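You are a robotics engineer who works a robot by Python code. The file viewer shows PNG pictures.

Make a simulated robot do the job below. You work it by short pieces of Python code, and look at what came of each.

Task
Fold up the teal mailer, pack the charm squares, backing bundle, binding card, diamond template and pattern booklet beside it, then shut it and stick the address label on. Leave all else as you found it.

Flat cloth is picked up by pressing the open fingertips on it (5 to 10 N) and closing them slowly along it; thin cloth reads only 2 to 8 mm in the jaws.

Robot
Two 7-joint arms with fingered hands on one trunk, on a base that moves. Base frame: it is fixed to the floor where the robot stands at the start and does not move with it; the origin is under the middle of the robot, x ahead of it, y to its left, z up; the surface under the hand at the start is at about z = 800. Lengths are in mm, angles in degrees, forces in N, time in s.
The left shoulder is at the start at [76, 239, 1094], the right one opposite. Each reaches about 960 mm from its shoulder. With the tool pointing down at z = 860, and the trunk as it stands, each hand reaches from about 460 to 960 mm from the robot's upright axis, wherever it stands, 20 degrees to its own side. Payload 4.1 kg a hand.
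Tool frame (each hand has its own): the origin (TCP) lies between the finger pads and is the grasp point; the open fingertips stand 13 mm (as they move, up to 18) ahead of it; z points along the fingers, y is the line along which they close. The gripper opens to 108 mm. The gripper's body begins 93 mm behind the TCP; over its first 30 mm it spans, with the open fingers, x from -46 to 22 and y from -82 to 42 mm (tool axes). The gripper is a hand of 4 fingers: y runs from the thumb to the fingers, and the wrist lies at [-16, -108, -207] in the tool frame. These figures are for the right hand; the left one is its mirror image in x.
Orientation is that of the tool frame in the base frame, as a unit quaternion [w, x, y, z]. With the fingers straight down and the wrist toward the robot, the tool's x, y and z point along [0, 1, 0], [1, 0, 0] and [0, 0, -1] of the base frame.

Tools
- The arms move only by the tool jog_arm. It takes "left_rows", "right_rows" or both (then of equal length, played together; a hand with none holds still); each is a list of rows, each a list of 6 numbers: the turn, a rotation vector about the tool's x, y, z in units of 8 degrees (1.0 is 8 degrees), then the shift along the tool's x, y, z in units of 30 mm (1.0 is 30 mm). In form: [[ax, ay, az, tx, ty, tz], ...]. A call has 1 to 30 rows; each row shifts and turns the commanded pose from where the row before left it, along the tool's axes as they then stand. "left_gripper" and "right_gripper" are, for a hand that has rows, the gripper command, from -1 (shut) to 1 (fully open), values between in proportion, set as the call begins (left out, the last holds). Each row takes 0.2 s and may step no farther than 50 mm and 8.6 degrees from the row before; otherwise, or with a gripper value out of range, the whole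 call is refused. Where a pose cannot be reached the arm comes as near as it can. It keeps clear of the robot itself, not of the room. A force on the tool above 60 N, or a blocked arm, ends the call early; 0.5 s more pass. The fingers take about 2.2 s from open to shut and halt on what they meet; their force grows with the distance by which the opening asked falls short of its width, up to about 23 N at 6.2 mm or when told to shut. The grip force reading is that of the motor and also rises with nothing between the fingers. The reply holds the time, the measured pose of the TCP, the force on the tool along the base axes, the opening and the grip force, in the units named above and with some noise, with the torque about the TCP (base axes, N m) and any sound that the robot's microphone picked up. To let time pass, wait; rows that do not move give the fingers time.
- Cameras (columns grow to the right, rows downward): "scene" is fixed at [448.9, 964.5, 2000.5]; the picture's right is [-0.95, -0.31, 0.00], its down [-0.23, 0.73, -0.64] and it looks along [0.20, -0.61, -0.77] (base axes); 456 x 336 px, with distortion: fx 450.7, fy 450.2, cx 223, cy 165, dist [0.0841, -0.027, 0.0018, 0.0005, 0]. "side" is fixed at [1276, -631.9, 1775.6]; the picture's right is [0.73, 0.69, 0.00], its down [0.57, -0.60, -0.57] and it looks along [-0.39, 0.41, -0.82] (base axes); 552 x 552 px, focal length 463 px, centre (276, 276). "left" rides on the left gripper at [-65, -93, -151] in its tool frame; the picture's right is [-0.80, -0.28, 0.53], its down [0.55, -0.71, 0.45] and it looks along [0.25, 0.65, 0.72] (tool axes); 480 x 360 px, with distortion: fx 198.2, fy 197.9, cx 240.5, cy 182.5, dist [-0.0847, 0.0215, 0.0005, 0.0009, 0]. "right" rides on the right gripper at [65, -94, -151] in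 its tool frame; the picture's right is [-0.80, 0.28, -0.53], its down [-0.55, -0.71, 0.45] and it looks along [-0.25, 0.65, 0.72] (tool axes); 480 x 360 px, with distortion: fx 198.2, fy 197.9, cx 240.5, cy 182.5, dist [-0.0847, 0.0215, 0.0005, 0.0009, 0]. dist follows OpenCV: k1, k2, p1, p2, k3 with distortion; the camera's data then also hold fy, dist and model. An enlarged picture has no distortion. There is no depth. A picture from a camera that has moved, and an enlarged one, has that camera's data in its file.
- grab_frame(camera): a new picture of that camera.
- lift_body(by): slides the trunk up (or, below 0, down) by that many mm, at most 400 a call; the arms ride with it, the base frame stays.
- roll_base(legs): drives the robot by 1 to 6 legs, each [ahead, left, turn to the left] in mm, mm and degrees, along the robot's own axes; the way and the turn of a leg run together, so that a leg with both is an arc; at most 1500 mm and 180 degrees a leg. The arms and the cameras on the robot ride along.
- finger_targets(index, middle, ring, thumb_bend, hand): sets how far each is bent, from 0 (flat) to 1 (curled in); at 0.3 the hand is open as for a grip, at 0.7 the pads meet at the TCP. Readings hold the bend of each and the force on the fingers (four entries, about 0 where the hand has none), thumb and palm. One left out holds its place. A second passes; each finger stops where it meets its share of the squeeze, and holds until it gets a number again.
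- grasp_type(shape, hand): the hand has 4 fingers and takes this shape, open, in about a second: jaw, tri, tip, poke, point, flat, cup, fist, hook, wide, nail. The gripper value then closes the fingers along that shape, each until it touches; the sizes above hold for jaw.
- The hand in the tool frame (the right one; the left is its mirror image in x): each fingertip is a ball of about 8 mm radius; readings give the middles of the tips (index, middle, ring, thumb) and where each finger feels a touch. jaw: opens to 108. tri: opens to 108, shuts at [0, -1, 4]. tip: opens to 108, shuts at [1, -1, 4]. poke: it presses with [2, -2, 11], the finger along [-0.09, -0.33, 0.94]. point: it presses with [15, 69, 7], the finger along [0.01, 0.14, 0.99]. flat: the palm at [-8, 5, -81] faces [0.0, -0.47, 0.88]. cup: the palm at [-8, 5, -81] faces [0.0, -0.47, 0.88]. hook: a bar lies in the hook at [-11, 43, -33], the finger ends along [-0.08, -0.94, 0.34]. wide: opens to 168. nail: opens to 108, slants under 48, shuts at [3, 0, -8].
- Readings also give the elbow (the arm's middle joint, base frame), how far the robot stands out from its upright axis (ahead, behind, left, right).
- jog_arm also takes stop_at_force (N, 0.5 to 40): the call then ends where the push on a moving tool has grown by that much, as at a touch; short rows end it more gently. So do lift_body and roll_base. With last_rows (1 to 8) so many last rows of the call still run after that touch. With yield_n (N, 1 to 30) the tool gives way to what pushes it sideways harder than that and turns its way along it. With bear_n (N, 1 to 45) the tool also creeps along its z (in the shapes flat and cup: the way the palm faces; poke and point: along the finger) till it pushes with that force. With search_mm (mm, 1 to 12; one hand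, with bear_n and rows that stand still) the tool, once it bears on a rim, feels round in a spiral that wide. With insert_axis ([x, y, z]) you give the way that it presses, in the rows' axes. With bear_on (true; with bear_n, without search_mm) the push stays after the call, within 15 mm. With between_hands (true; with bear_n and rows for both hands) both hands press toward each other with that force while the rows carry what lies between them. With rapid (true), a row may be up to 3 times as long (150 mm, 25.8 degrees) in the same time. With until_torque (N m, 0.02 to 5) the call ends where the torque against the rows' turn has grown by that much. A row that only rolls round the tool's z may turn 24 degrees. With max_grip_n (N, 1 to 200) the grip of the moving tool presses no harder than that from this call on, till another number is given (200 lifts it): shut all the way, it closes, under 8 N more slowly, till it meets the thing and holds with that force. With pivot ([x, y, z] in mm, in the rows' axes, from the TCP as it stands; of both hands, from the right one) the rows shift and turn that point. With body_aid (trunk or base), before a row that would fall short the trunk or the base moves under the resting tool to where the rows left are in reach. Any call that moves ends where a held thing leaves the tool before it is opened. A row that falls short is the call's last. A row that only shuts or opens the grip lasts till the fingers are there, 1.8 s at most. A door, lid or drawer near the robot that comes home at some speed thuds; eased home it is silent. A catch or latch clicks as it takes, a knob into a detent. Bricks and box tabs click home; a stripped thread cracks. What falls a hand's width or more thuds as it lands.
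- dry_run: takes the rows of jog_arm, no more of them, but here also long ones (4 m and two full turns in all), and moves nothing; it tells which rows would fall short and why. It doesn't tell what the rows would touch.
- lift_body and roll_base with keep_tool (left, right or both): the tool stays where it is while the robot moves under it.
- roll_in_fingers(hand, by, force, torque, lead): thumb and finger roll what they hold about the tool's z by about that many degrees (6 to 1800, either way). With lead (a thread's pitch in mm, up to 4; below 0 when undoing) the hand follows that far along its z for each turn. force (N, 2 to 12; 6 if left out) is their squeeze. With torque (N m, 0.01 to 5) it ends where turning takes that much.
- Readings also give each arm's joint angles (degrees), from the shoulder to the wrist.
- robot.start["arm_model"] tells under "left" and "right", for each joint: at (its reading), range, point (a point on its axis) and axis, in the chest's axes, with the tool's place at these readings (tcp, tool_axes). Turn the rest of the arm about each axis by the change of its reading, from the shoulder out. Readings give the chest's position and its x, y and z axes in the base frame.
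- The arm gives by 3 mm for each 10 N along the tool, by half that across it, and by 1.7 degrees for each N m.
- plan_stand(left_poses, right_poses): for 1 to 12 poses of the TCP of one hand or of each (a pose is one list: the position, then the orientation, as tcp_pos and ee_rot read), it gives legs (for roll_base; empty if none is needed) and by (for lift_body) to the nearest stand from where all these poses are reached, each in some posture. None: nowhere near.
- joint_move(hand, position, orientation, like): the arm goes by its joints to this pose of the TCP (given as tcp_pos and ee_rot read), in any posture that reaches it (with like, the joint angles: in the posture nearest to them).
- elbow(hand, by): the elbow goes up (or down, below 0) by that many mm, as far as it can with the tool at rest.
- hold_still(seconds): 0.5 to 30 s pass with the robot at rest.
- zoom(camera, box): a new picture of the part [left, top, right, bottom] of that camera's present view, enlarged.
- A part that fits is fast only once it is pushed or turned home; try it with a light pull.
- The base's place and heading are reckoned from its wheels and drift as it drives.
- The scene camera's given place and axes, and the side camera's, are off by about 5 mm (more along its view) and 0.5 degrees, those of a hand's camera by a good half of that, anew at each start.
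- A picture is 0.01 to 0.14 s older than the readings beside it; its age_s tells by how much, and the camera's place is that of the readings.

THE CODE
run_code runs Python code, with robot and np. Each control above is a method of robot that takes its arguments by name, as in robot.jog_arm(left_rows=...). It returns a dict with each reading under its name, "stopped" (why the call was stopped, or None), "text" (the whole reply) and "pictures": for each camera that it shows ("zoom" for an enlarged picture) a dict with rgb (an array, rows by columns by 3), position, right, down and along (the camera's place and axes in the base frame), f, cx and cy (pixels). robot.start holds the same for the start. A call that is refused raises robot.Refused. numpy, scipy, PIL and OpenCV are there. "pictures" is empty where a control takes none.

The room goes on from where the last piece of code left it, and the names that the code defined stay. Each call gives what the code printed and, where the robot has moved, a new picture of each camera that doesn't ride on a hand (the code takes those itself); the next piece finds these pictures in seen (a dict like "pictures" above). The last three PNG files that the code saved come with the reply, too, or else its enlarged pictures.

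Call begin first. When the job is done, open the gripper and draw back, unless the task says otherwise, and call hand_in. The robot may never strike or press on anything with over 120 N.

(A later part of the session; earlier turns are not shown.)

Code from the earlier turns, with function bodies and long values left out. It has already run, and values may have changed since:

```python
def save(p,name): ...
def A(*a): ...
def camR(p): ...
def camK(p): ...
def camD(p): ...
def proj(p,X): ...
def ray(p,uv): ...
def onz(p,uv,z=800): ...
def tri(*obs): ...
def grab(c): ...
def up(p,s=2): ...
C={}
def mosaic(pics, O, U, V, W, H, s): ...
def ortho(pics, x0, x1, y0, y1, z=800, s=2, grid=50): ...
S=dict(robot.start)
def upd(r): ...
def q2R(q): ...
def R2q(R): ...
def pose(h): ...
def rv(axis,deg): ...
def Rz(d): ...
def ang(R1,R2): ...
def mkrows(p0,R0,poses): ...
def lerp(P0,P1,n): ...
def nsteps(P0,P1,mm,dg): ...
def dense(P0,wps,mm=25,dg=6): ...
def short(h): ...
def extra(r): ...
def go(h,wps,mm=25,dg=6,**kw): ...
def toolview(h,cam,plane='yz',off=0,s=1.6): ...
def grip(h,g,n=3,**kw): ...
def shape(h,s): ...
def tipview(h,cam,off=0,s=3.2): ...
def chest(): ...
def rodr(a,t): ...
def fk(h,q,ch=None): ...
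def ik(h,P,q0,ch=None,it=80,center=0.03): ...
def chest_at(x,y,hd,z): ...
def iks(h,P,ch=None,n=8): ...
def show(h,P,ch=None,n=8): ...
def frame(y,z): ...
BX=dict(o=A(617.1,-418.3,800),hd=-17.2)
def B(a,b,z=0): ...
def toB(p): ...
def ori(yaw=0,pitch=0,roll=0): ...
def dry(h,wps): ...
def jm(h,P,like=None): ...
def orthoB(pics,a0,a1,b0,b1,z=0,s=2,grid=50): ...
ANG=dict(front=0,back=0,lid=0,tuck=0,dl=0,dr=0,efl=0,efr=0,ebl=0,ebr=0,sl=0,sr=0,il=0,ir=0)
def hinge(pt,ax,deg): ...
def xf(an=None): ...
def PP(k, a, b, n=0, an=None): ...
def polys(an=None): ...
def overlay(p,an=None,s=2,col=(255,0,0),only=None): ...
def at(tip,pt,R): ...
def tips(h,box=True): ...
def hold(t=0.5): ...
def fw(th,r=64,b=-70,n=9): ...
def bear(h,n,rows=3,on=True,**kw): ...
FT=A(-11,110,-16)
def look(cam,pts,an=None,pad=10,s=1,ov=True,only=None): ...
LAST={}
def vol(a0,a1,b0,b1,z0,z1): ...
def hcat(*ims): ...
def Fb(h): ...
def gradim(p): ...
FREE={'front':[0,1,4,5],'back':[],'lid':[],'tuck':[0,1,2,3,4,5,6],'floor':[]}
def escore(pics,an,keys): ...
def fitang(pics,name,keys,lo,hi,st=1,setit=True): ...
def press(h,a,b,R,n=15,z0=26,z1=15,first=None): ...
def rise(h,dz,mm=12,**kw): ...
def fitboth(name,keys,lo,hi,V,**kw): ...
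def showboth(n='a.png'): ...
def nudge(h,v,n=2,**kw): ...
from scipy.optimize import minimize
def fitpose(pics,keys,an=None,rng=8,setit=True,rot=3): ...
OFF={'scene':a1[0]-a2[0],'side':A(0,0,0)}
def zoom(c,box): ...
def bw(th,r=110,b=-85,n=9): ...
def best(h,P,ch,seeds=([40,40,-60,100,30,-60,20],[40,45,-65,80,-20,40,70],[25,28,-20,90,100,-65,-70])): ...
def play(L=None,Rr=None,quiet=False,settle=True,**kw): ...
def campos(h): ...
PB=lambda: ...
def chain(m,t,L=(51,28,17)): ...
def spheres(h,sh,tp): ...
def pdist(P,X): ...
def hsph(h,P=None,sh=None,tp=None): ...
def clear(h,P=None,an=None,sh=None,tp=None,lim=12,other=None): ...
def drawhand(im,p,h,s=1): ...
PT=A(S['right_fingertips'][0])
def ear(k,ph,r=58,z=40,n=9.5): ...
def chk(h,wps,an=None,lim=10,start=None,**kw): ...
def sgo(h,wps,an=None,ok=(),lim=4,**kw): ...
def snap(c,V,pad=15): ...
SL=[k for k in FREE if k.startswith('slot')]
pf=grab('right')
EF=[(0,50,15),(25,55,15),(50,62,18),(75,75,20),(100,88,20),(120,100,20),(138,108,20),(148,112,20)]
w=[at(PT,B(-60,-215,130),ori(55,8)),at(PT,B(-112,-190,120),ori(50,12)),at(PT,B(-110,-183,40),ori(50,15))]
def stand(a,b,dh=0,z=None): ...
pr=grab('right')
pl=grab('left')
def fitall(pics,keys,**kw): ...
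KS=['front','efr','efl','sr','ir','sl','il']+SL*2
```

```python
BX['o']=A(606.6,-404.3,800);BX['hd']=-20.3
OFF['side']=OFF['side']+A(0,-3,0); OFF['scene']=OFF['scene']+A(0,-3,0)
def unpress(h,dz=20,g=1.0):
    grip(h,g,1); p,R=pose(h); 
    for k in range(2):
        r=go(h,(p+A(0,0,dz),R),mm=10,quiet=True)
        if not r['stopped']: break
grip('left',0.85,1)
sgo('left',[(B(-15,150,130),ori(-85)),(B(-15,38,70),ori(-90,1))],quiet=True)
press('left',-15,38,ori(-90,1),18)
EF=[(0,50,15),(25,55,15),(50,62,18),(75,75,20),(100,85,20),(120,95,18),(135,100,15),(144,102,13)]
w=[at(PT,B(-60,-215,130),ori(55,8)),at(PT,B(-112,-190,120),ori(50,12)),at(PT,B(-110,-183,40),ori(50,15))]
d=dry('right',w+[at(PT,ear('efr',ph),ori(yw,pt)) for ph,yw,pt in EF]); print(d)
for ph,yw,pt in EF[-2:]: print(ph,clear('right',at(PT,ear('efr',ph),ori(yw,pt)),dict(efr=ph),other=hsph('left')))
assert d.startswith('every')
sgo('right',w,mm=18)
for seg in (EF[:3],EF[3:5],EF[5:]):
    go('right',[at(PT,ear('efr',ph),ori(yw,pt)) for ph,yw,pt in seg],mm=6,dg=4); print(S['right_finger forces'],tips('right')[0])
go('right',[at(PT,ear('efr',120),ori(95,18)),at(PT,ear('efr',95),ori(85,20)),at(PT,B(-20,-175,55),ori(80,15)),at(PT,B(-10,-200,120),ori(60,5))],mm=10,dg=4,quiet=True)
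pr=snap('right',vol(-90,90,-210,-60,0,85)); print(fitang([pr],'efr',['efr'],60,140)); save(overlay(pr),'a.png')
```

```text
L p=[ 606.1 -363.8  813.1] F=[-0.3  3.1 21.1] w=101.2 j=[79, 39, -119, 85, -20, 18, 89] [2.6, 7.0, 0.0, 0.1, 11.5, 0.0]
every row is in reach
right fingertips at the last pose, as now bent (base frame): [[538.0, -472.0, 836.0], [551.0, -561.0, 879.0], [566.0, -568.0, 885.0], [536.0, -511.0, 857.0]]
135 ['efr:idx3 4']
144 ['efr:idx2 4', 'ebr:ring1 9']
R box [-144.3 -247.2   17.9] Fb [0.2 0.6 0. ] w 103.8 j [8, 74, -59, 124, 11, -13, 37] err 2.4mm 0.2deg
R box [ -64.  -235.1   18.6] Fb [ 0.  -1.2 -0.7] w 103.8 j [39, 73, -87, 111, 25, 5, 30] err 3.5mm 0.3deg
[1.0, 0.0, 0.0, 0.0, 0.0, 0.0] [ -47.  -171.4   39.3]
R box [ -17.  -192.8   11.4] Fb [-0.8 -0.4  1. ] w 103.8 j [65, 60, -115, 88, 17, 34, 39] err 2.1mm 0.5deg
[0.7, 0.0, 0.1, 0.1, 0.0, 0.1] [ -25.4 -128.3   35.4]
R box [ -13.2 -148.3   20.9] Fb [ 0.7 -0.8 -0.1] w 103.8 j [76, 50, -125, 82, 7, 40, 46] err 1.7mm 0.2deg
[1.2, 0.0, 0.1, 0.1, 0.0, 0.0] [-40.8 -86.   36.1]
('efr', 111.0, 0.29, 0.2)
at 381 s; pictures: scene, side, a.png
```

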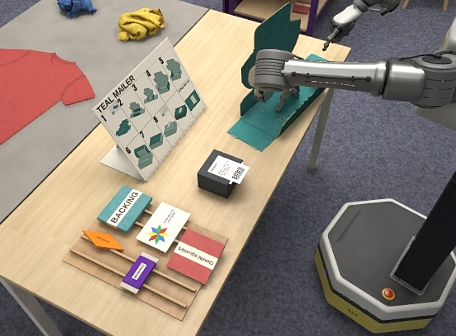

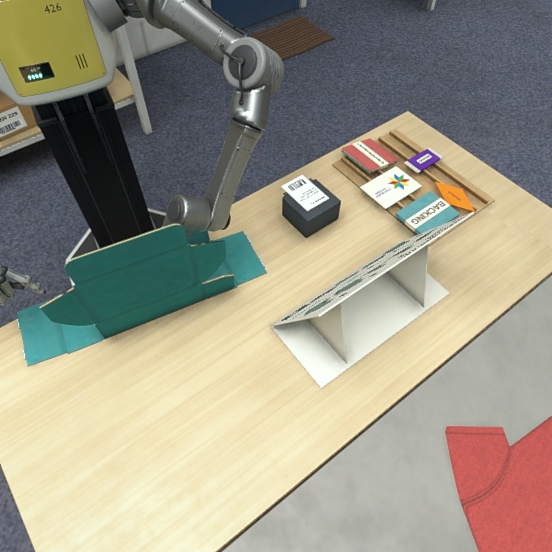

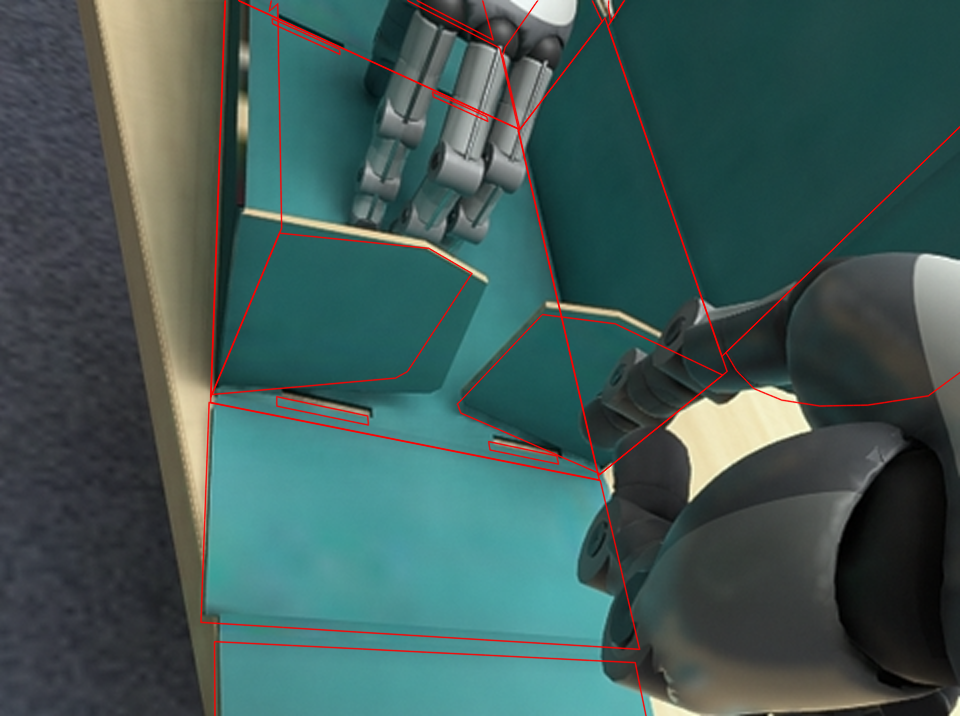

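```python
def fitmany(pics,names,keys,rng=None,setit=True,n=200):
    x0=A([ANG[k] for k in names]); rng=A(rng or [12]*len(names))
    f=lambda x:-escore(pics,dict(zip(names,x)),keys)
    g=np.random.default_rng(0); c=[x0]+[x0+g.uniform(-1,1,len(x0))*rng for _ in range(n)]; c.sort(key=f)
    r=min([minimize(f,x,method='Nelder-Mead',options=dict(initial_simplex=np.vstack([x,x+1.5*np.eye(len(x))]),xatol=.2,fatol=1e-4)) for x in c[:4]],key=lambda r:r.fun)
    out={k:round(float(v),1) for k,v in zip(names,r.x)}
    if setit: ANG.update(out)
    print(out,round(-r.fun,2)); return out
ANG['efr']=98;ANG['front']=85
fitpose([pr],['sr','ir']+SL*2,rng=4,rot=1); print(BX)
fitmany([pr],['front','efr'],['front','efr']); fitmany([pr],['back','ebr'],['ebr'])
save(overlay(pr,s=1),'b.png')
BX['o']=(BX['o']+A(606.6,-404.3,800))/2; BX['hd']=-20.3
unpress('left'); sgo('left',[(B(-15,50,120),ori(-90)),(B(-10,230,150),ori(-70,5))],quiet=True)
shape('left','point'); shape('right','jaw'); grip('right',0.85,3)
PTL=A(S['left_fingertips'][0]); print(PTL)
sgo('right',[(B(-15,-150,130),ori(85)),(B(-15,-30,120),ori(90,1)),(B(-15,-30,40),ori(90,1))],quiet=True)
press('right',-15,-30,ori(90,1),18); print(tips('right'))
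EBL=[(0,-95,20),(25,-90,20),(50,-80,20),(75,-68,20),(100,-58,20),(120,-52,20),(135,-48,20),(144,-45,20)]
w=[at(PTL,B(110,270,90),ori(-90,20)),at(PTL,B(112,235,45),ori(-95,20)),at(PTL,B(110,183,40),ori(-95,20))]
d=dry('left',w+[at(PTL,ear('ebl',ph),ori(yw,pt)) for ph,yw,pt in EBL]); print(d,chk('left',w))
for ph,yw,pt in EBL[-2:]: print(ph,clear('left',at(PTL,ear('ebl',ph),ori(yw,pt)),dict(ebl=ph),other=hsph('right')))
print(toB(C['BL']),toB(C['BL']+C['TR']-C['TL']),toB(C['TR']))
```

```text
{'o': array([ 609.5, -401.5,  800. ]), 'hd': np.float64(-20.535483972287423)}
{'front': 80.9, 'efr': 94.2} 0.34
{'back': 86.8, 'ebr': 98.7} 0.51
[-15.5  68.1  -0.4]
R p=[ 585.  -426.2  813.5] F=[-2.3 -2.  18.9] w=99.3 j=[84, 38, -128, 92, 13, 11, 60] [0.1, 12.7, 0.0, 0.0, 6.3, 0.0]
[[-20.7  26.8   9.8]
 [ -3.7  26.9  11.2]
 [ 14.7  28.3  15. ]
 [ -7.1 -88.2   9.9]]
left hand would fall short: row 1, 2, 3 (row 1: the arm is stretched; short by 6.0 mm and 1.0 degrees; another posture of the arm reaches the last pose; with body_aid the robot looks for a place from which the rows are in reach)
left fingertips at the last pose, as now bent (base frame): [[680.0, -341.0, 841.0], [664.0, -246.0, 872.0], [677.0, -235.0, 877.0], [666.0, -301.0, 856.0]] {}
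135 ['ebl:idx3 2']
144 ['ebl:idx3 2']
[151.5 655.9   2.1] [229.8 241.9   0.5] [378.  269.7 261.5]
at 399 s; pictures: scene, side, b.png
```

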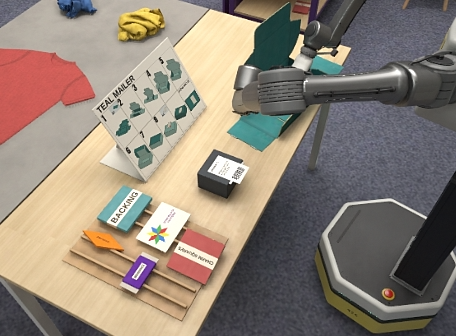

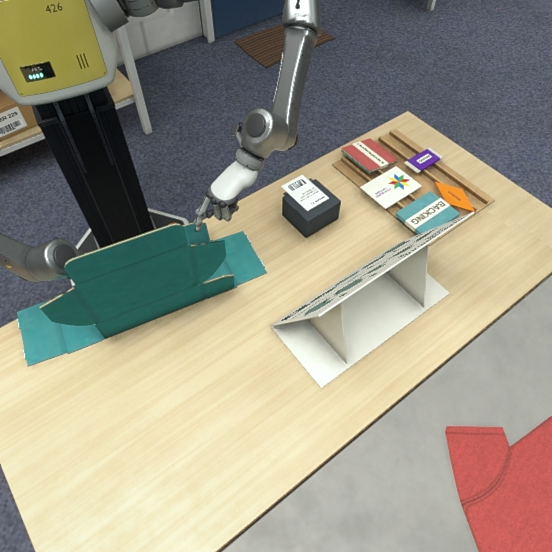

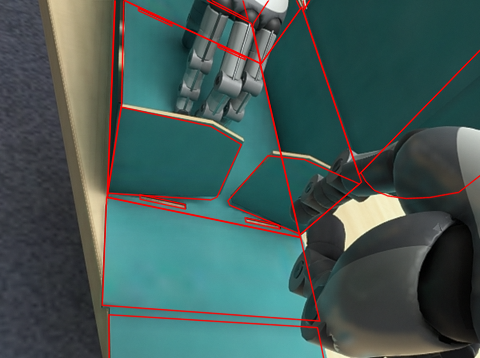

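```python
EBL=[(0,-78,16),(25,-78,18),(50,-74,20),(75,-66,20),(100,-58,20),(120,-52,20),(135,-48,20),(144,-45,20)]
w=[at(PTL,B(108,270,100),ori(-72,14)),at(PTL,B(112,235,48),ori(-75,14)),at(PTL,B(111,186,40),ori(-77,15))]
d=dry('left',w+[at(PTL,ear('ebl',ph),ori(yw,pt)) for ph,yw,pt in EBL]); print(d,chk('left',w))
for ph,yw,pt in EBL[:4]: print(ph,clear('left',at(PTL,ear('ebl',ph),ori(yw,pt)),dict(ebl=ph),other=hsph('right')))
assert d.startswith('every')
sgo('left',w,mm=18,lim=2)
for seg in (EBL[:3],EBL[3:5],EBL[5:]):
    go('left',[at(PTL,ear('ebl',ph),ori(yw,pt)) for ph,yw,pt in seg],mm=6,dg=4); print(S['left_finger forces'],tips('left')[0])
go('left',[at(PTL,ear('ebl',120),ori(-52,20)),at(PTL,ear('ebl',95),ori(-56,20)),at(PTL,B(10,175,55),ori(-60,15)),at(PTL,B(-10,200,120),ori(-60,5))],mm=10,dg=4,quiet=True)
pl=snap('left',vol(-90,90,60,210,0,85)); ANG['ebl']=97; fitmany([pl],['back','ebl'],['ebl']); save(overlay(pl),'a.png')
```

```text
every row is in reach
left fingertips at the last pose, as now bent (base frame): [[680.0, -340.0, 841.0], [664.0, -246.0, 872.0], [677.0, -235.0, 877.0], [666.0, -301.0, 856.0]] {}
0 ['ebl:idx2 -5']
25 ['ebl:idx2 -2']
50 ['ebl:idx3 -1']
75 ['ebl:idx3 -0']
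L box [115.1 253.1  21.1] Fb [-0.1  0.1  0.4] w 103.7 j [62, 50, -103, 55, -1, 48, 64] err 3.9mm 0.5deg
L box [ 40.9 236.   17. ] Fb [ 0.4  1.1 -0.4] w 0.1 j [53, 60, -94, 77, -2, 34, 58] err 2.7mm 0.2deg
[1.1, 0.0, 0.0, 0.1, 0.0, 0.0] [ 42.9 170.5  39.3]
L box [  5.1 186.2  16.3] Fb [ 0.   0.5 -0.1] w 103.7 j [41, 62, -82, 97, -1, 5, 59] err 0.4mm 0.5deg
[0.7, 0.0, 0.0, 0.0, 0.1, 0.0] [ 25.6 124.4  39.5]
L box [  9.1 138.8  16.4] Fb [-1.7  1.3  0.5] w 103.7 j [35, 55, -74, 104, -4, -17, 64] err 1.1mm 0.2deg
[1.8, 0.0, 0.0, 0.0, 0.0, 0.0] [42.7 83.9 39.6]
{'back': 81.2, 'ebl': 97.2} 0.47
at 420 s; pictures: scene, side, a.png
```

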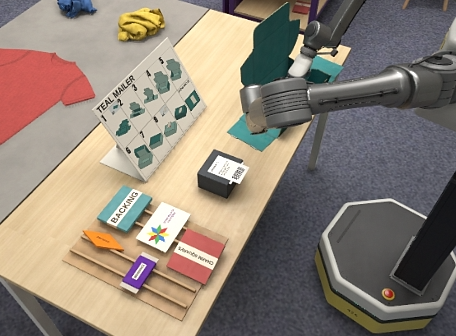

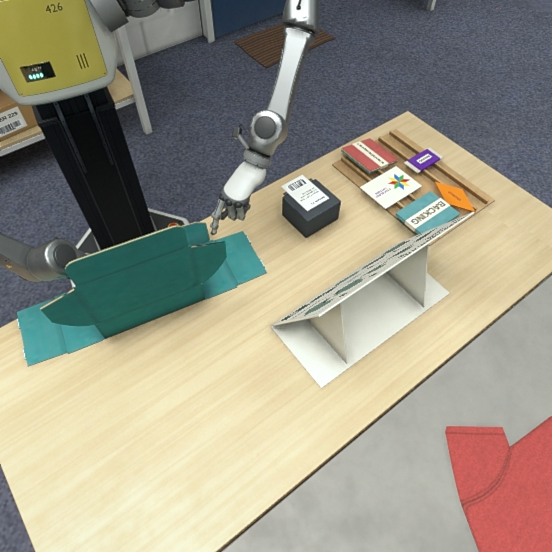

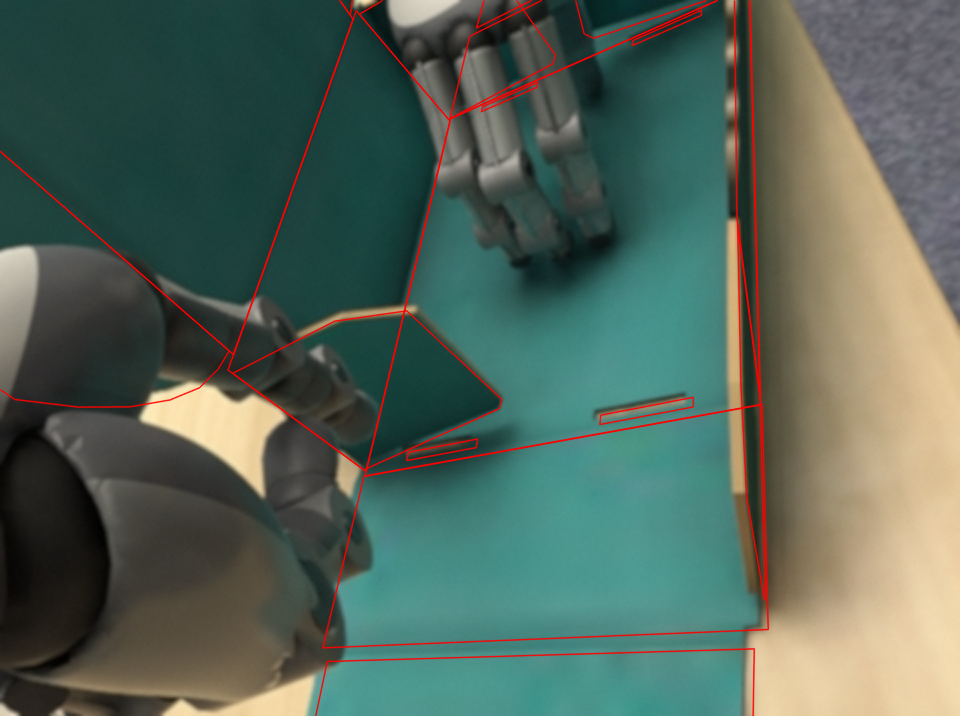

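```python
EFL=[(ph,-yw,pt) for ph,yw,pt in EF]
w=[at(PTL,B(-60,215,130),ori(-55,8)),at(PTL,B(-112,190,120),ori(-50,12)),at(PTL,B(-110,183,40),ori(-50,15))]
d=dry('left',w+[at(PTL,ear('efl',ph),ori(yw,pt)) for ph,yw,pt in EFL]); print(d)
assert d.startswith('every')
sgo('left',w,mm=18)
for seg in (EFL[:3],EFL[3:5],EFL[5:]):
    go('left',[at(PTL,ear('efl',ph),ori(yw,pt)) for ph,yw,pt in seg],mm=6,dg=4); print(S['left_finger forces'],tips('left')[0])
go('left',[at(PTL,ear('efl',120),ori(-95,18)),at(PTL,ear('efl',95),ori(-85,20)),at(PTL,B(-20,175,55),ori(-80,15)),at(PTL,B(-10,200,120),ori(-60,5))],mm=10,dg=4,quiet=True)
pl=snap('left',vol(-90,90,60,210,0,85)); ANG['efl']=95; fitmany([pl],['front','efl'],['efl','front']); save(overlay(pl),'a.png')
```

```text
every row is in reach
left fingertips at the last pose, as now bent (base frame): [[599.0, -308.0, 839.0], [668.0, -248.0, 882.0], [683.0, -253.0, 888.0], [623.0, -277.0, 860.0]]
L box [-140.5  243.1   18.9] Fb [-0.4 -0.1 -0.6] w 0.1 j [19, 76, -71, 118, -24, -8, 75] err 3.1mm 0.4deg
L box [-60.7 235.7  21.7] Fb [-0.7  0.3  0.4] w 103.7 j [33, 70, -77, 102, -17, 11, 70] err 4.2mm 0.5deg
[0.8, 0.1, 0.0, 0.1, 0.0, 0.1] [-42.4 172.9  42.2]
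L box [-16.2 189.   15. ] Fb [-0.6  1.   0.3] w 103.9 j [48, 58, -86, 81, -21, 39, 67] err 1.4mm 0.4deg
[0.7, 0.1, 0.0, 0.1, 0.0, 0.0] [-24.8 124.4  39.1]
L box [-13.3 145.9  25.3] Fb [2.6 5.2 3.3] w 103.9 j [60, 51, -94, 74, -28, 48, 70] err 1.3mm 0.4deg
[5.4, 0.1, 0.0, 0.1, 0.0, 0.1] [-41.5  85.9  40.8]
{'front': 81.3, 'efl': 103.7} 0.31
at 440 s; pictures: scene, side, a.png
```

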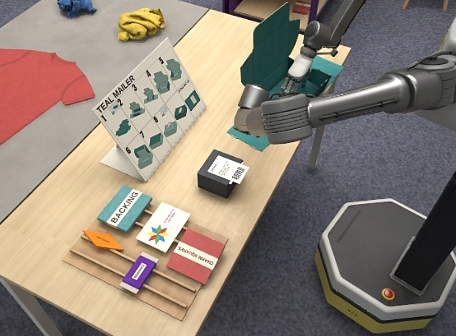

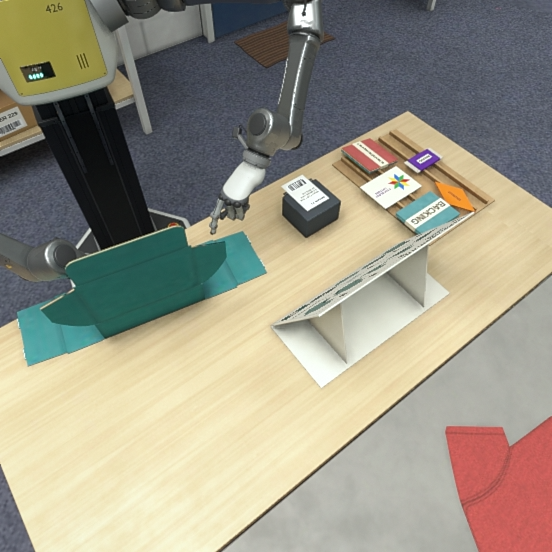

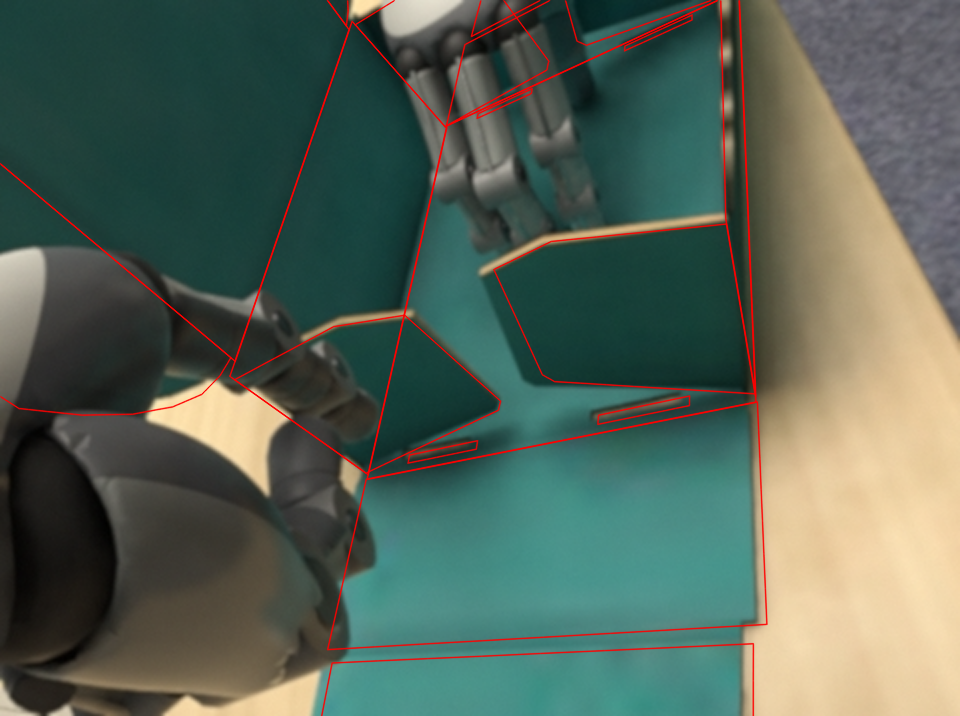

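```python
ANG['efl']=100
Rp=ori(-35,18)
w=[at(PTL,B(-125,110,130),ori(-45,10)),at(PTL,B(-122,80,58),Rp)]
print(dry('left',w+[at(PTL,B(-88,80,58),Rp)]))
sgo('left',w,mm=18)
for a in (-105,-99,-95,-92,-89):
    go('left',at(PTL,B(a,80,58),Rp),mm=3,quiet=True); print(a,tips('left')[0],Fb('left'),S['left_finger forces'][0])
    if S['left_finger forces'][0]>3: break
go('left',[at(PTL,B(-122,80,58),Rp)],mm=5,quiet=True)
go('left',[at(PTL,B(-125,110,130),ori(-45,10)),at(PTL,B(-10,200,120),ori(-60,5))],quiet=True)
pl=snap('left',vol(-90,90,60,210,0,85)); fitmany([pl],['front','efl'],['efl','front']); save(overlay(pl),'a.png')
```

```text
every row is in reach
left fingertips at the last pose, as now bent (base frame): [[554.0, -295.0, 858.0], [523.0, -206.0, 893.0], [534.0, -193.0, 899.0], [534.0, -259.0, 875.0]]
L box [-166.4  131.3   38.2] Fb [-0.4  0.7 -0.1] w 103.9 j [59, 60, -125, 129, -41, -58, 116] err 2.3mm 0.5deg
-105 [-104.1   80.8   58. ] [0.2 0.2 0.3] 0.0
-99 [-101.6   80.8   56.2] [-0.2 -0.4 -0.1] 0.2
-95 [-93.4  83.2  57.2] [-0.4  1.  -0.7] 0.7
-92 [-92.3  78.7  58.5] [-0.9  0.6  0.2] 0.5
-89 [-89.3  81.1  54.7] [-1.9 -1.2 -0.5] 2.1
{'front': 78.3, 'efl': 93.0} 0.32
at 457 s; pictures: scene, side, a.png
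```

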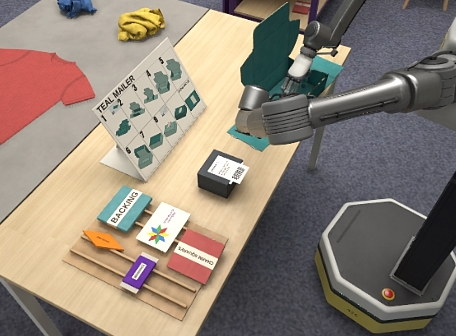

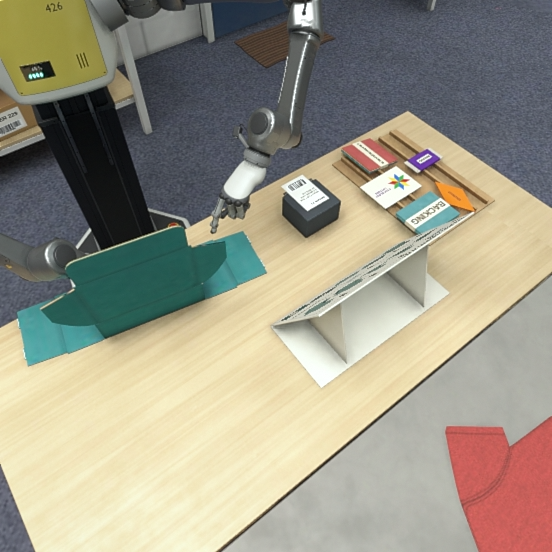

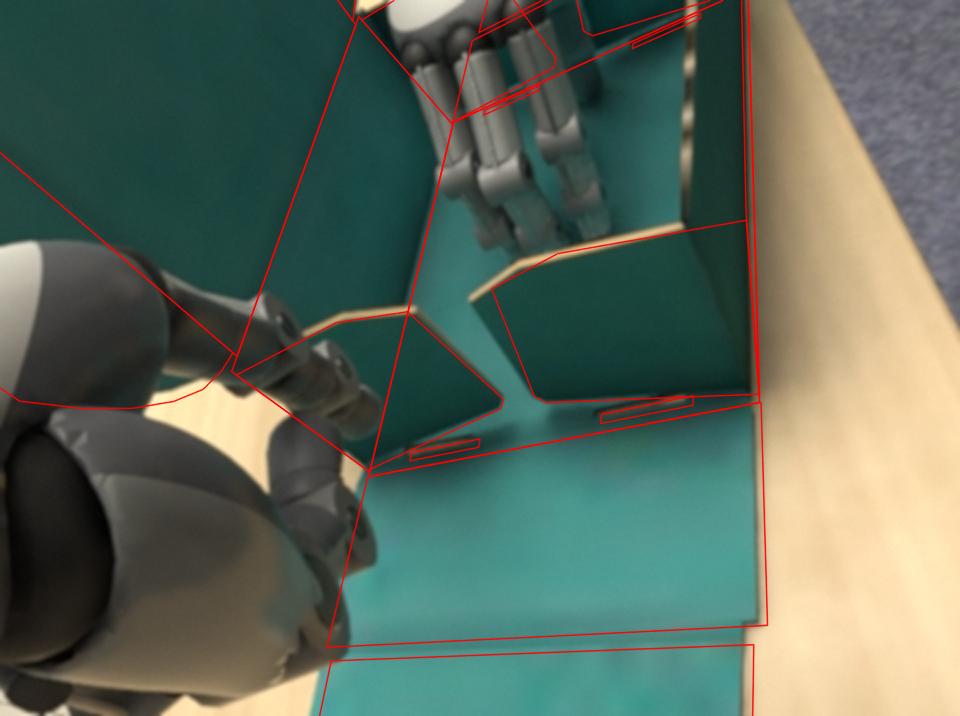

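```python
ANG.update(front=88,efl=99,back=82,lid=6,ebl=96)
Rp=ori(-35,20)
w=[at(PTL,B(20,130,230),ori(-45,15)),at(PTL,B(65,85,225),Rp)]
print(dry('left',w+[at(PTL,B(155,85,200),Rp)]),chk('left',w))
sgo('left',w,mm=20,quiet=True)
go('left',at(PTL,B(152,85,200),Rp),mm=6); print(S['left_finger forces'][0])
go('left',at(PTL,B(65,85,225),Rp),mm=6,quiet=True)
VB=vol(0,180,-200,200,0,330)
look('side',VB,ov=False);look('scene',VB,ov=False); fitmany(PB(),['back','lid'],['dl','dr','tuck']); showboth()
Rq=ori(-92,25)
w=[at(PTL,B(40,250,150),ori(-60,15)),at(PTL,B(125,250,70),ori(-80,20)),at(PTL,B(125,100,50),ori(-88,28))]
print(dry('left',w+[at(PTL,B(90,100,50),ori(-95,28))]),chk('left',w),clear('left',at(PTL,B(93,100,50),ori(-95,28)),dict(back=91)))
```

```text
every row is in reach
left fingertips at the last pose, as now bent (base frame): [[783.0, -378.0, 997.0], [753.0, -289.0, 1030.0], [763.0, -275.0, 1035.0], [763.0, -343.0, 1013.0]] {}
L box [108.9 134.9 178. ] Fb [-0.2 -0.2  0.5] w 0.0 j [85, 60, -115, 102, -21, -19, 124] err 1.8mm 0.4deg
0.3
{'back': 75.9, 'lid': -0.6} 0.57
every row is in reach
left fingertips at the last pose, as now bent (base frame): [[727.0, -339.0, 849.0], [791.0, -264.0, 867.0], [808.0, -265.0, 872.0], [749.0, -302.0, 859.0]] {'dl:idx1': 3.0, 'lid:idx1': 9.0, 'dl:palm': 1.0} ['back:idx3 1', 'lid:idx2 4', 'dl:idx1 3', 'ebl:idx1 4']
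at 468 s; pictures: scene, side, a.png
```

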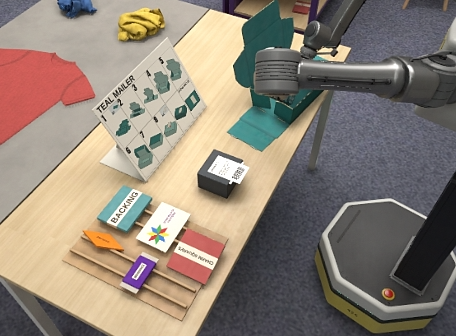

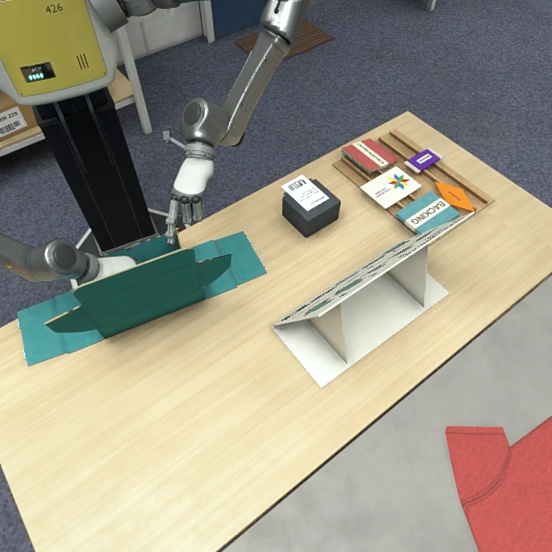

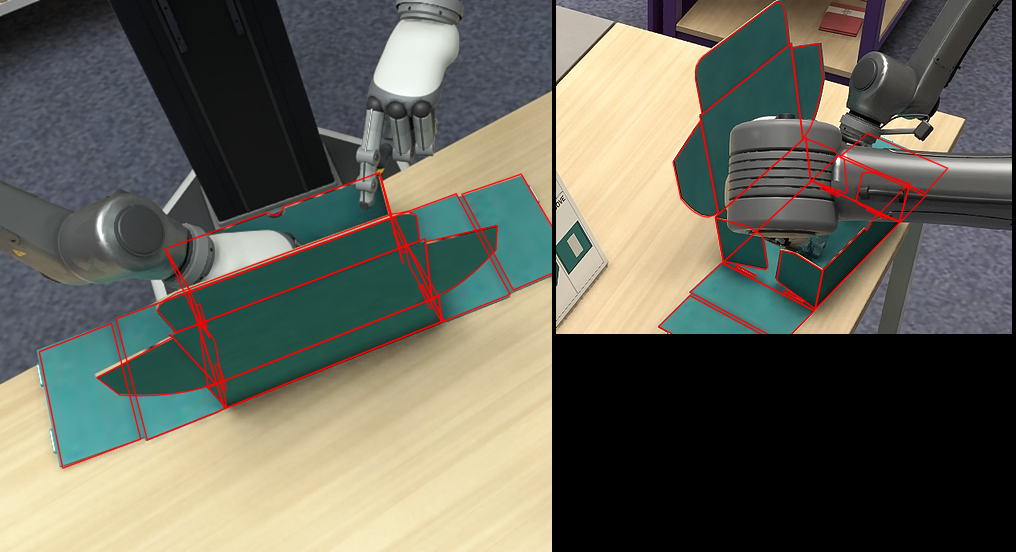

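```python
Rq=ori(-90,36)
w=[at(PTL,B(20,200,210),ori(-50,15)),at(PTL,B(40,260,130),ori(-65,22)),at(PTL,B(118,240,55),ori(-85,32)),at(PTL,B(122,106,44),Rq)]
Pe=at(PTL,B(92,106,44),ori(-96,36))
d=dry('left',w+[Pe]); print(d,chk('left',w),clear('left',Pe,dict(back=91)))
if d.startswith('every'):
    sgo('left',w,mm=18,lim=2)
    for a in (104,98,94,91):
        go('left',at(PTL,B(a,106,44),ori(-96,36)),mm=3,quiet=True); print(a,tips('left')[0],Fb('left'),S['left_finger forces'][0])
        if S['left_finger forces'][0]>2: break
    go('left',w[::-1][:3],mm=12,quiet=True)
    look('side',VB,ov=False);look('scene',VB,ov=False); ANG['back']=86; fitmany(PB(),['back','lid'],['dl','dr','tuck']); showboth()
```

```text
left hand would fall short: row 3, 4, 5 (row 3: the arm is stretched; short by 21.0 mm and 4.0 degrees; the last pose is in reach with the trunk moved by -50.0 mm; with body_aid the robot looks for a place from which the rows are in reach)
left fingertips at the last pose, as now bent (base frame): [[731.0, -334.0, 843.0], [797.0, -259.0, 848.0], [814.0, -260.0, 852.0], [754.0, -296.0, 847.0]] {'dl:idx1': 9.0} ['back:idx3 -1', 'lid:idx2 11', 'dl:idx1 8', 'ebl:idx2 2']
at 468 s; pictures: scene, side
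```

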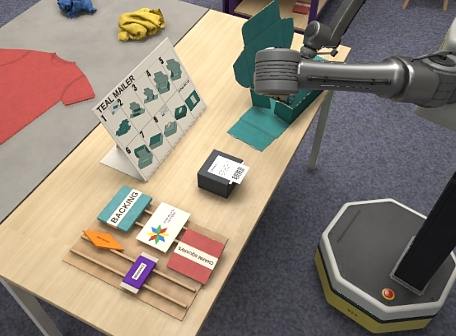

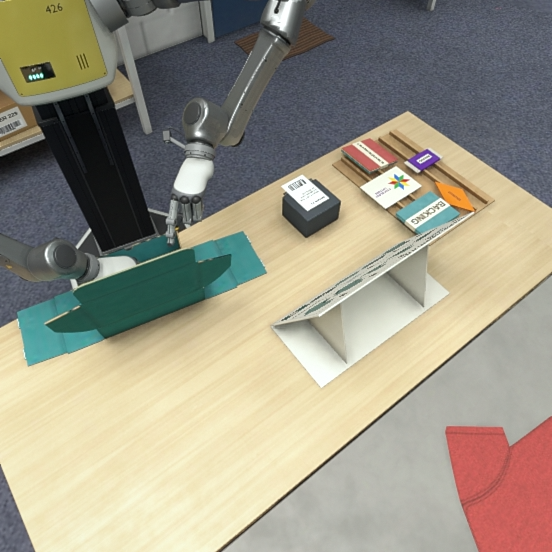

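```python
sgo('left',w[0],quiet=True)
r=upd(robot.lift_body(by=-60,keep_tool='right')); print(r['stopped'],Fb('right'),tips('right')[1]); hold()
d=dry('left',w[1:]+[Pe]); print(d)
if d.startswith('every'):
    sgo('left',w[1:],mm=18,lim=2)
    for a in (104,98,94,91):
        go('left',at(PTL,B(a,106,44),ori(-96,36)),mm=3,quiet=True); print(a,tips('left')[0],Fb('left'),S['left_finger forces'][0])
        if S['left_finger forces'][0]>2: break
    go('left',w[::-1][:3],mm=12,quiet=True)
    look('side',VB,ov=False);look('scene',VB,ov=False); ANG['back']=86; fitmany(PB(),['back','lid'],['dl','dr','tuck']); showboth()
```

```text
None [ 1.1 -0.3 16.4] [-2.8 28.6 11.6]
every row is in reach
left fingertips at the last pose, as now bent (base frame): [[730.0, -335.0, 844.0], [797.0, -260.0, 849.0], [814.0, -261.0, 853.0], [753.0, -298.0, 848.0]]
L box [137.7 159.2   2.9] Fb [0.5 0.1 0.6] w 0.0 j [62, 28, -119, 20, 29, 83, 53] err 1.9mm 0.3deg
104 [107.9 106.6  43.2] [-1.2 -0.5  0.3] 0.0
98 [ 99.1 107.6  43.2] [ 0.6 -0.5 -0.6] 0.4
94 [ 94.4 106.5  43.6] [ 1.2  0.7 -1.2] 1.2
91 [ 93.  104.8  44.1] [3.9 0.2 0.3] 4.9
{'back': 91.0, 'lid': -0.4} 0.59
at 492 s; pictures: scene, side, a.png
```

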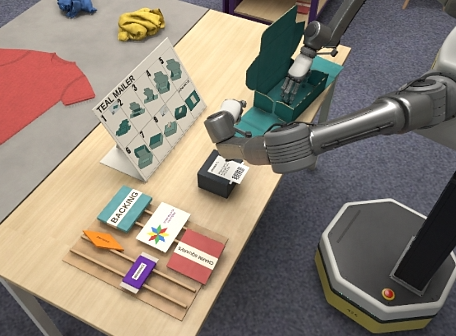

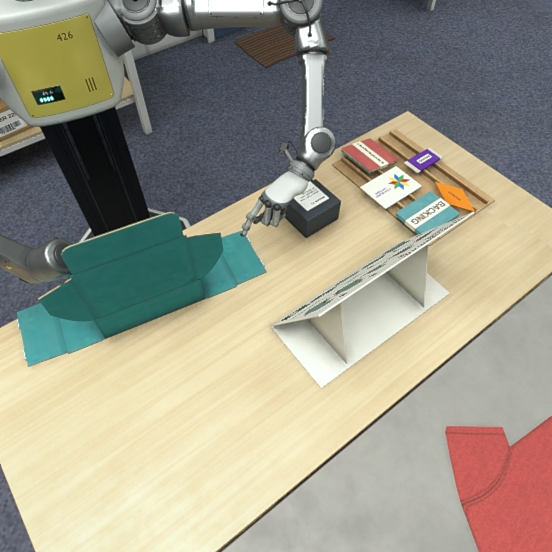

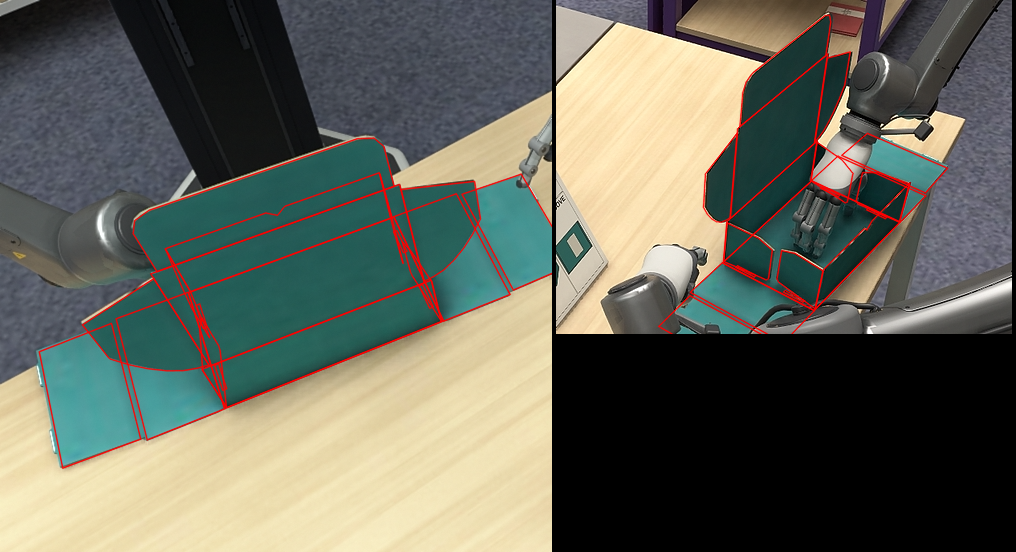

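```python
unpress('right'); sgo('right',[(B(-15,-40,125),ori(90)),(B(-20,-230,150),ori(70,5))],quiet=True)
shape('right','flat'); shape('left','jaw'); grip('left',0.5,4)
sgo('left',[(B(-15,170,135),ori(-85)),(B(-15,42,125),ori(-90,1)),(B(-15,42,40),ori(-90,1))],quiet=True)
press('left',-15,42,ori(-90,1),20); print(tips('left'))
sgo('right',at(FT,B(-70,-300,110),ori(50,15)))
pr=snap('right',vol(-100,90,-310,-100,0,0)); pf=grab('right')
print(fitpose([pr,pf],['sr','ir']+SL,rng=5,rot=1.5,setit=False),BX)
save(orthoB([pr],-130,100,-340,-90,z=1,s=3,grid=20),'a.png'); save(overlay(pf),'b.png')
```

```text
L p=[ 608.7 -358.9  815. ] F=[-1.8  1.9 20.7] w=81.8 j=[88, 43, -122, 92, -16, 18, 88] [0.0, 10.0, 0.0, 0.1, 10.8, 0.0]
[[-24.1  -6.8  11.5]
 [ -5.   -5.9  12.1]
 [ 12.6  -7.4  17. ]
 [ -7.6  89.5  11.7]]
R box [-146.4 -368.5   64.3] Fb [ 0.3 -0.6 -0.3] w 103.9 j [24, 102, -73, 130, 45, 7, 18] err 4.0mm 0.1deg
(array([ 609.7, -398.1,  800. ]), np.float64(-19.53), np.float64(0.368)) {'o': array([ 608.1, -402.9,  800. ]), 'hd': -20.3}
at 519 s; pictures: scene, side, a.png, b.png
```

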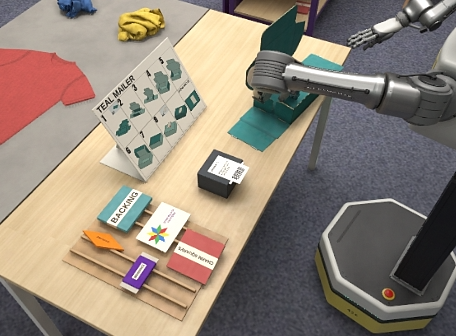

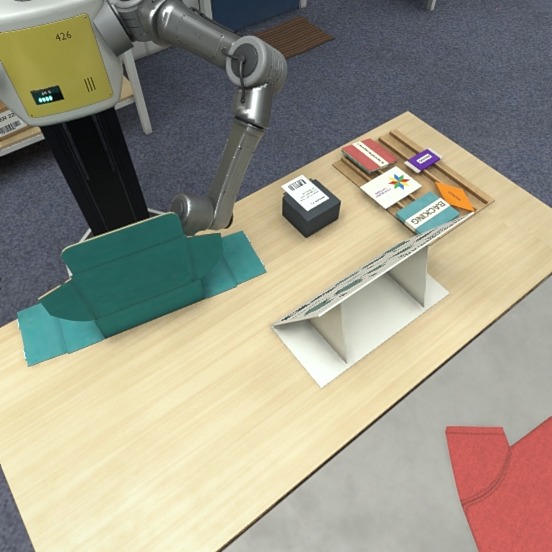

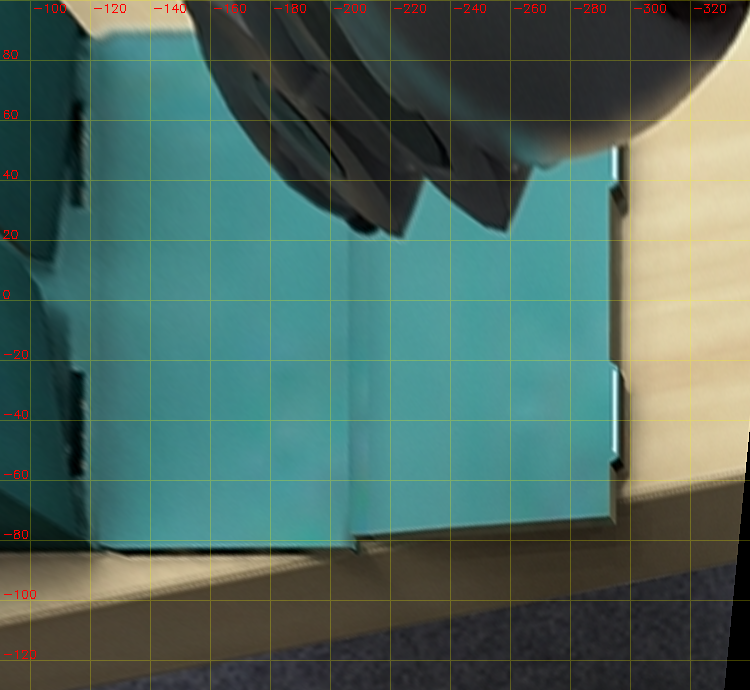

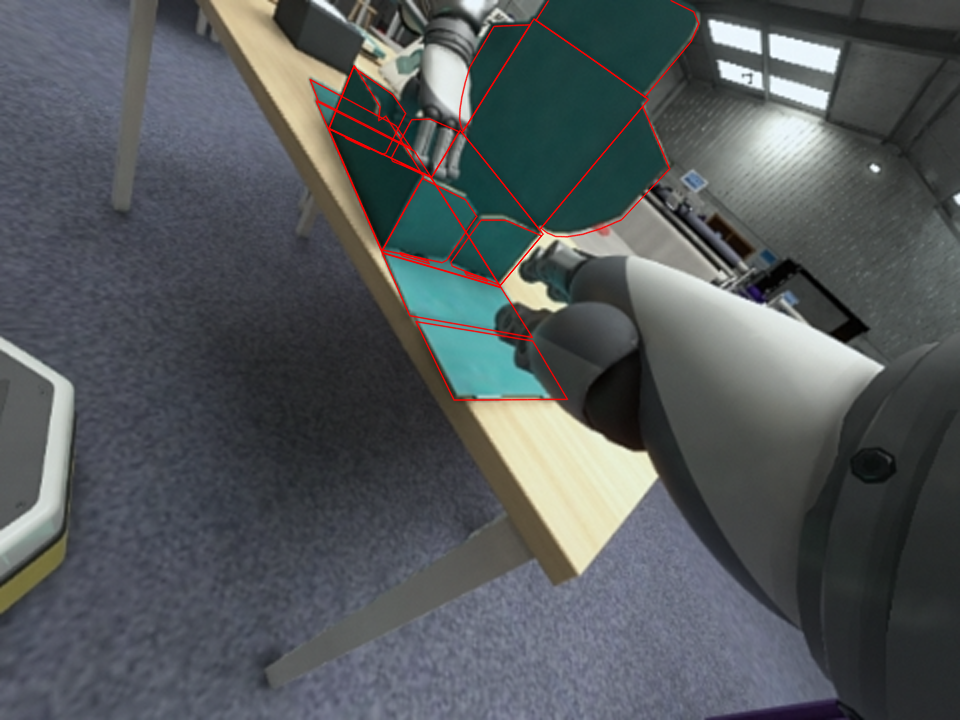

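```python
z1=zoom('side',[270,165,355,245]); z2=zoom('scene',[188,140,260,205])
save(up(z1,2),'a.png'); save(up(z2,2),'b.png')
```

```text
at 519 s; pictures: a.png, b.png
```

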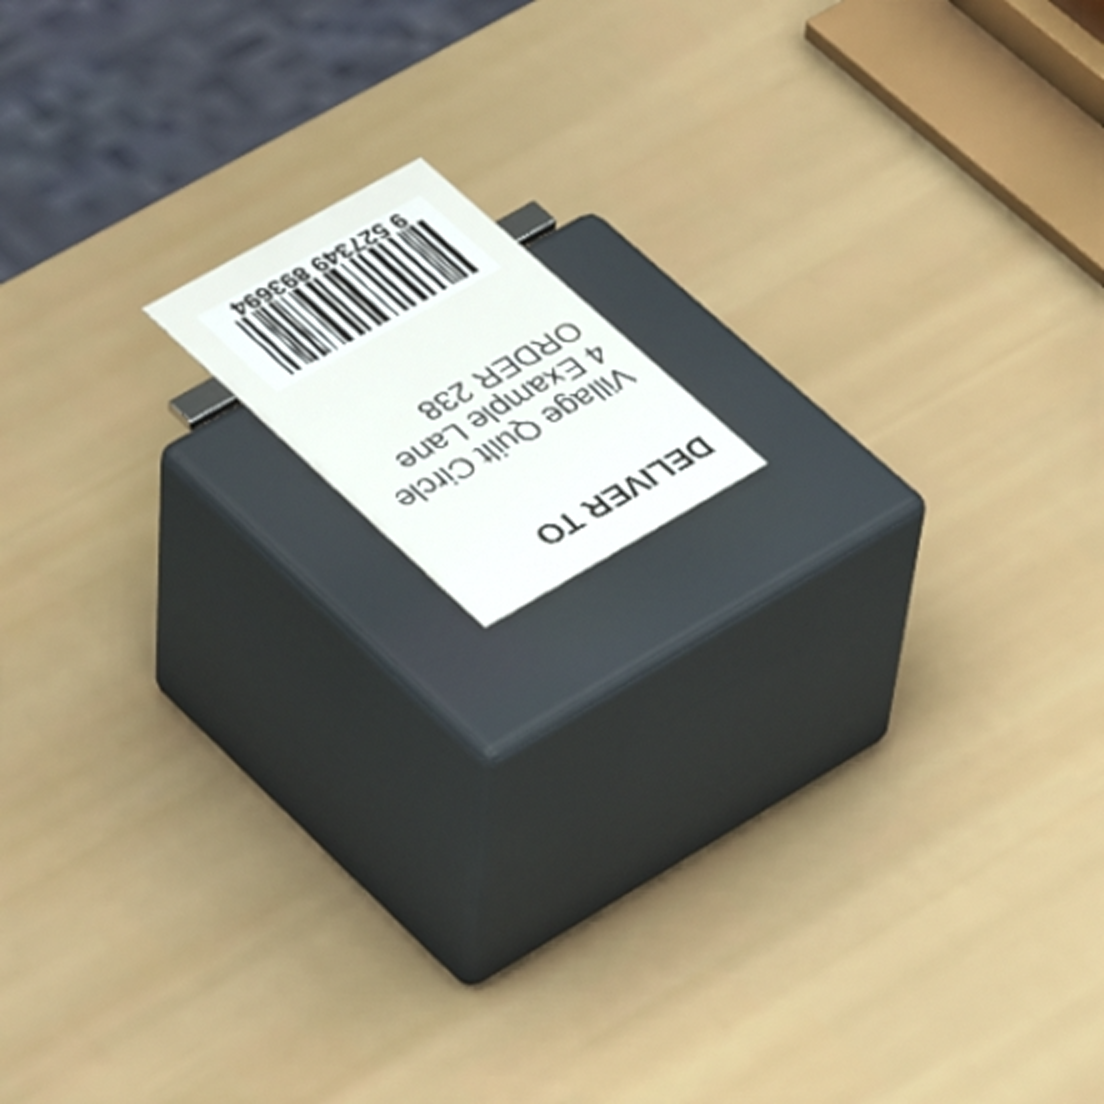

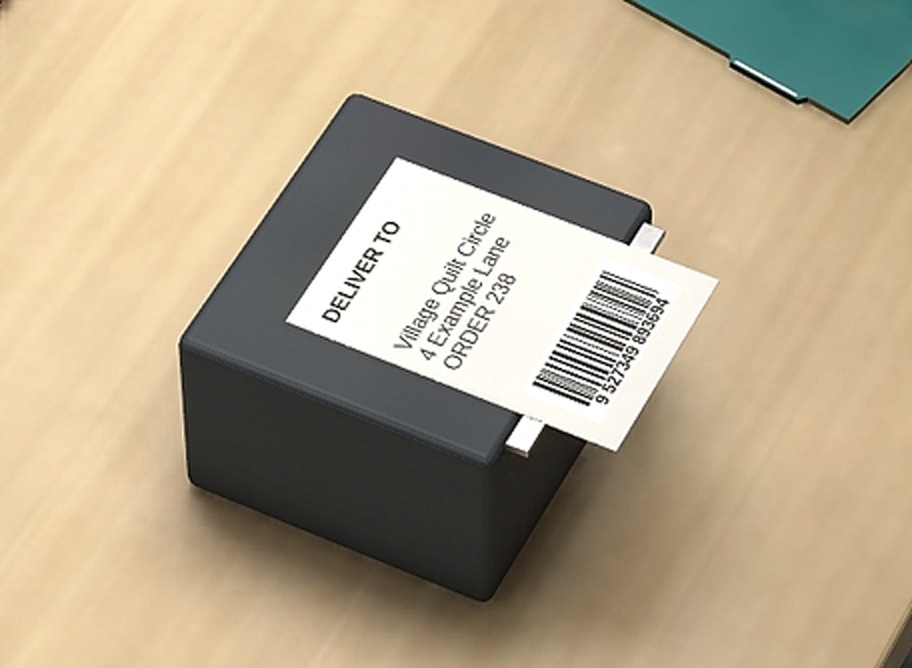

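```python
h2=lambda p:((p[0]+.5)/2-.5,(p[1]+.5)/2-.5)
LAB={}
for k,a,b in(('FR',(143,308),(719,280)),('FL',(421,157),(614,451)),('BL',(767,462),(287,323)),('BR',(485,627),(395,157)),('barL',(535,201),(527,453)),('pBL',(922,500),(181,340)),('pBR',(490,757),(355,94))):
    LAB[k],e=tri((z1,h2(a)),(z2,h2(b))); print(k,LAB[k],np.round(e,1))
print(np.linalg.norm(LAB['FR']-LAB['FL']),np.linalg.norm(LAB['FR']-LAB['BR']))
sgo('right',at(FT,B(-70,-330,170),ori(50,10)),quiet=True)
unpress('left'); sgo('left',[(B(-15,42,130),ori(-90)),(B(-30,150,160),ori(-60))],quiet=True)
OLD=dict(o=BX['o'].copy(),hd=BX['hd']); NEW=dict(o=A(553,-394,800),hd=-9.4)
BX.update(NEW); stand(-590,-10,0,z=1235); BX.update(OLD)
print(toB(pose('left')[0]),toB(pose('right')[0]))
sgo('left',(B(-40,120,170),ori(-45)),quiet=True)
pl=grab('left'); pr=grab('right')
KS=['front','efr','efl','ebl','ebr','sr','ir','sl','il']+SL*2
for P in ([pr],[pl]): fitall(P,KS,setit=False,rng=8,rot=2)
look('side',VB,ov=False);look('scene',VB,ov=False); fitall(PB(),KS+['dl','dr','tuck'],setit=False,rng=6,rot=2)
save(hcat(overlay(pl,s=1),overlay(pr,s=1)),'a.png')
```

```text
FR [647.3  45.1 872.8] [1.4 1.4]
FL [659.5 120.  872.4] [1.1 1.1]
BL [771.6 102.2 871.8] [0.9 0.9]
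BR [760.4  26.8 872.7] [0.7 0.7]
barL [685.2 127.9 871. ] [1.3 1.3]
pBL [801.2 117.4 870.1] [0.5 0.5]
pBR [782.5   2.9 870.2] [1. 1.]
75.91342981005248 114.53898216477182
Traceback (most recent call last):
  File "code57", line 8, in <module>
    unpress('left'); sgo('left',[(B(-15,42,130),ori(-90)),(B(-30,150,160),ori(-60))],quiet=True)
                     ~~~^^^^^^^^^^^^^^^^^^^^^^^^^^^^^^^^^^^^^^^^^^^^^^^^^^^^^^^^^^^^^^^^^^^^^^^^
  File "code43", line 11, in sgo
    if bad: raise RuntimeError('clearance '+str(w))
            ^^^^^^^^^^^^^^^^^^^^^^^^^^^^^^^^^^^^^^^
RuntimeError: clearance {'efl:th3': 1.0}
at 527 s; pictures: scene, side
```

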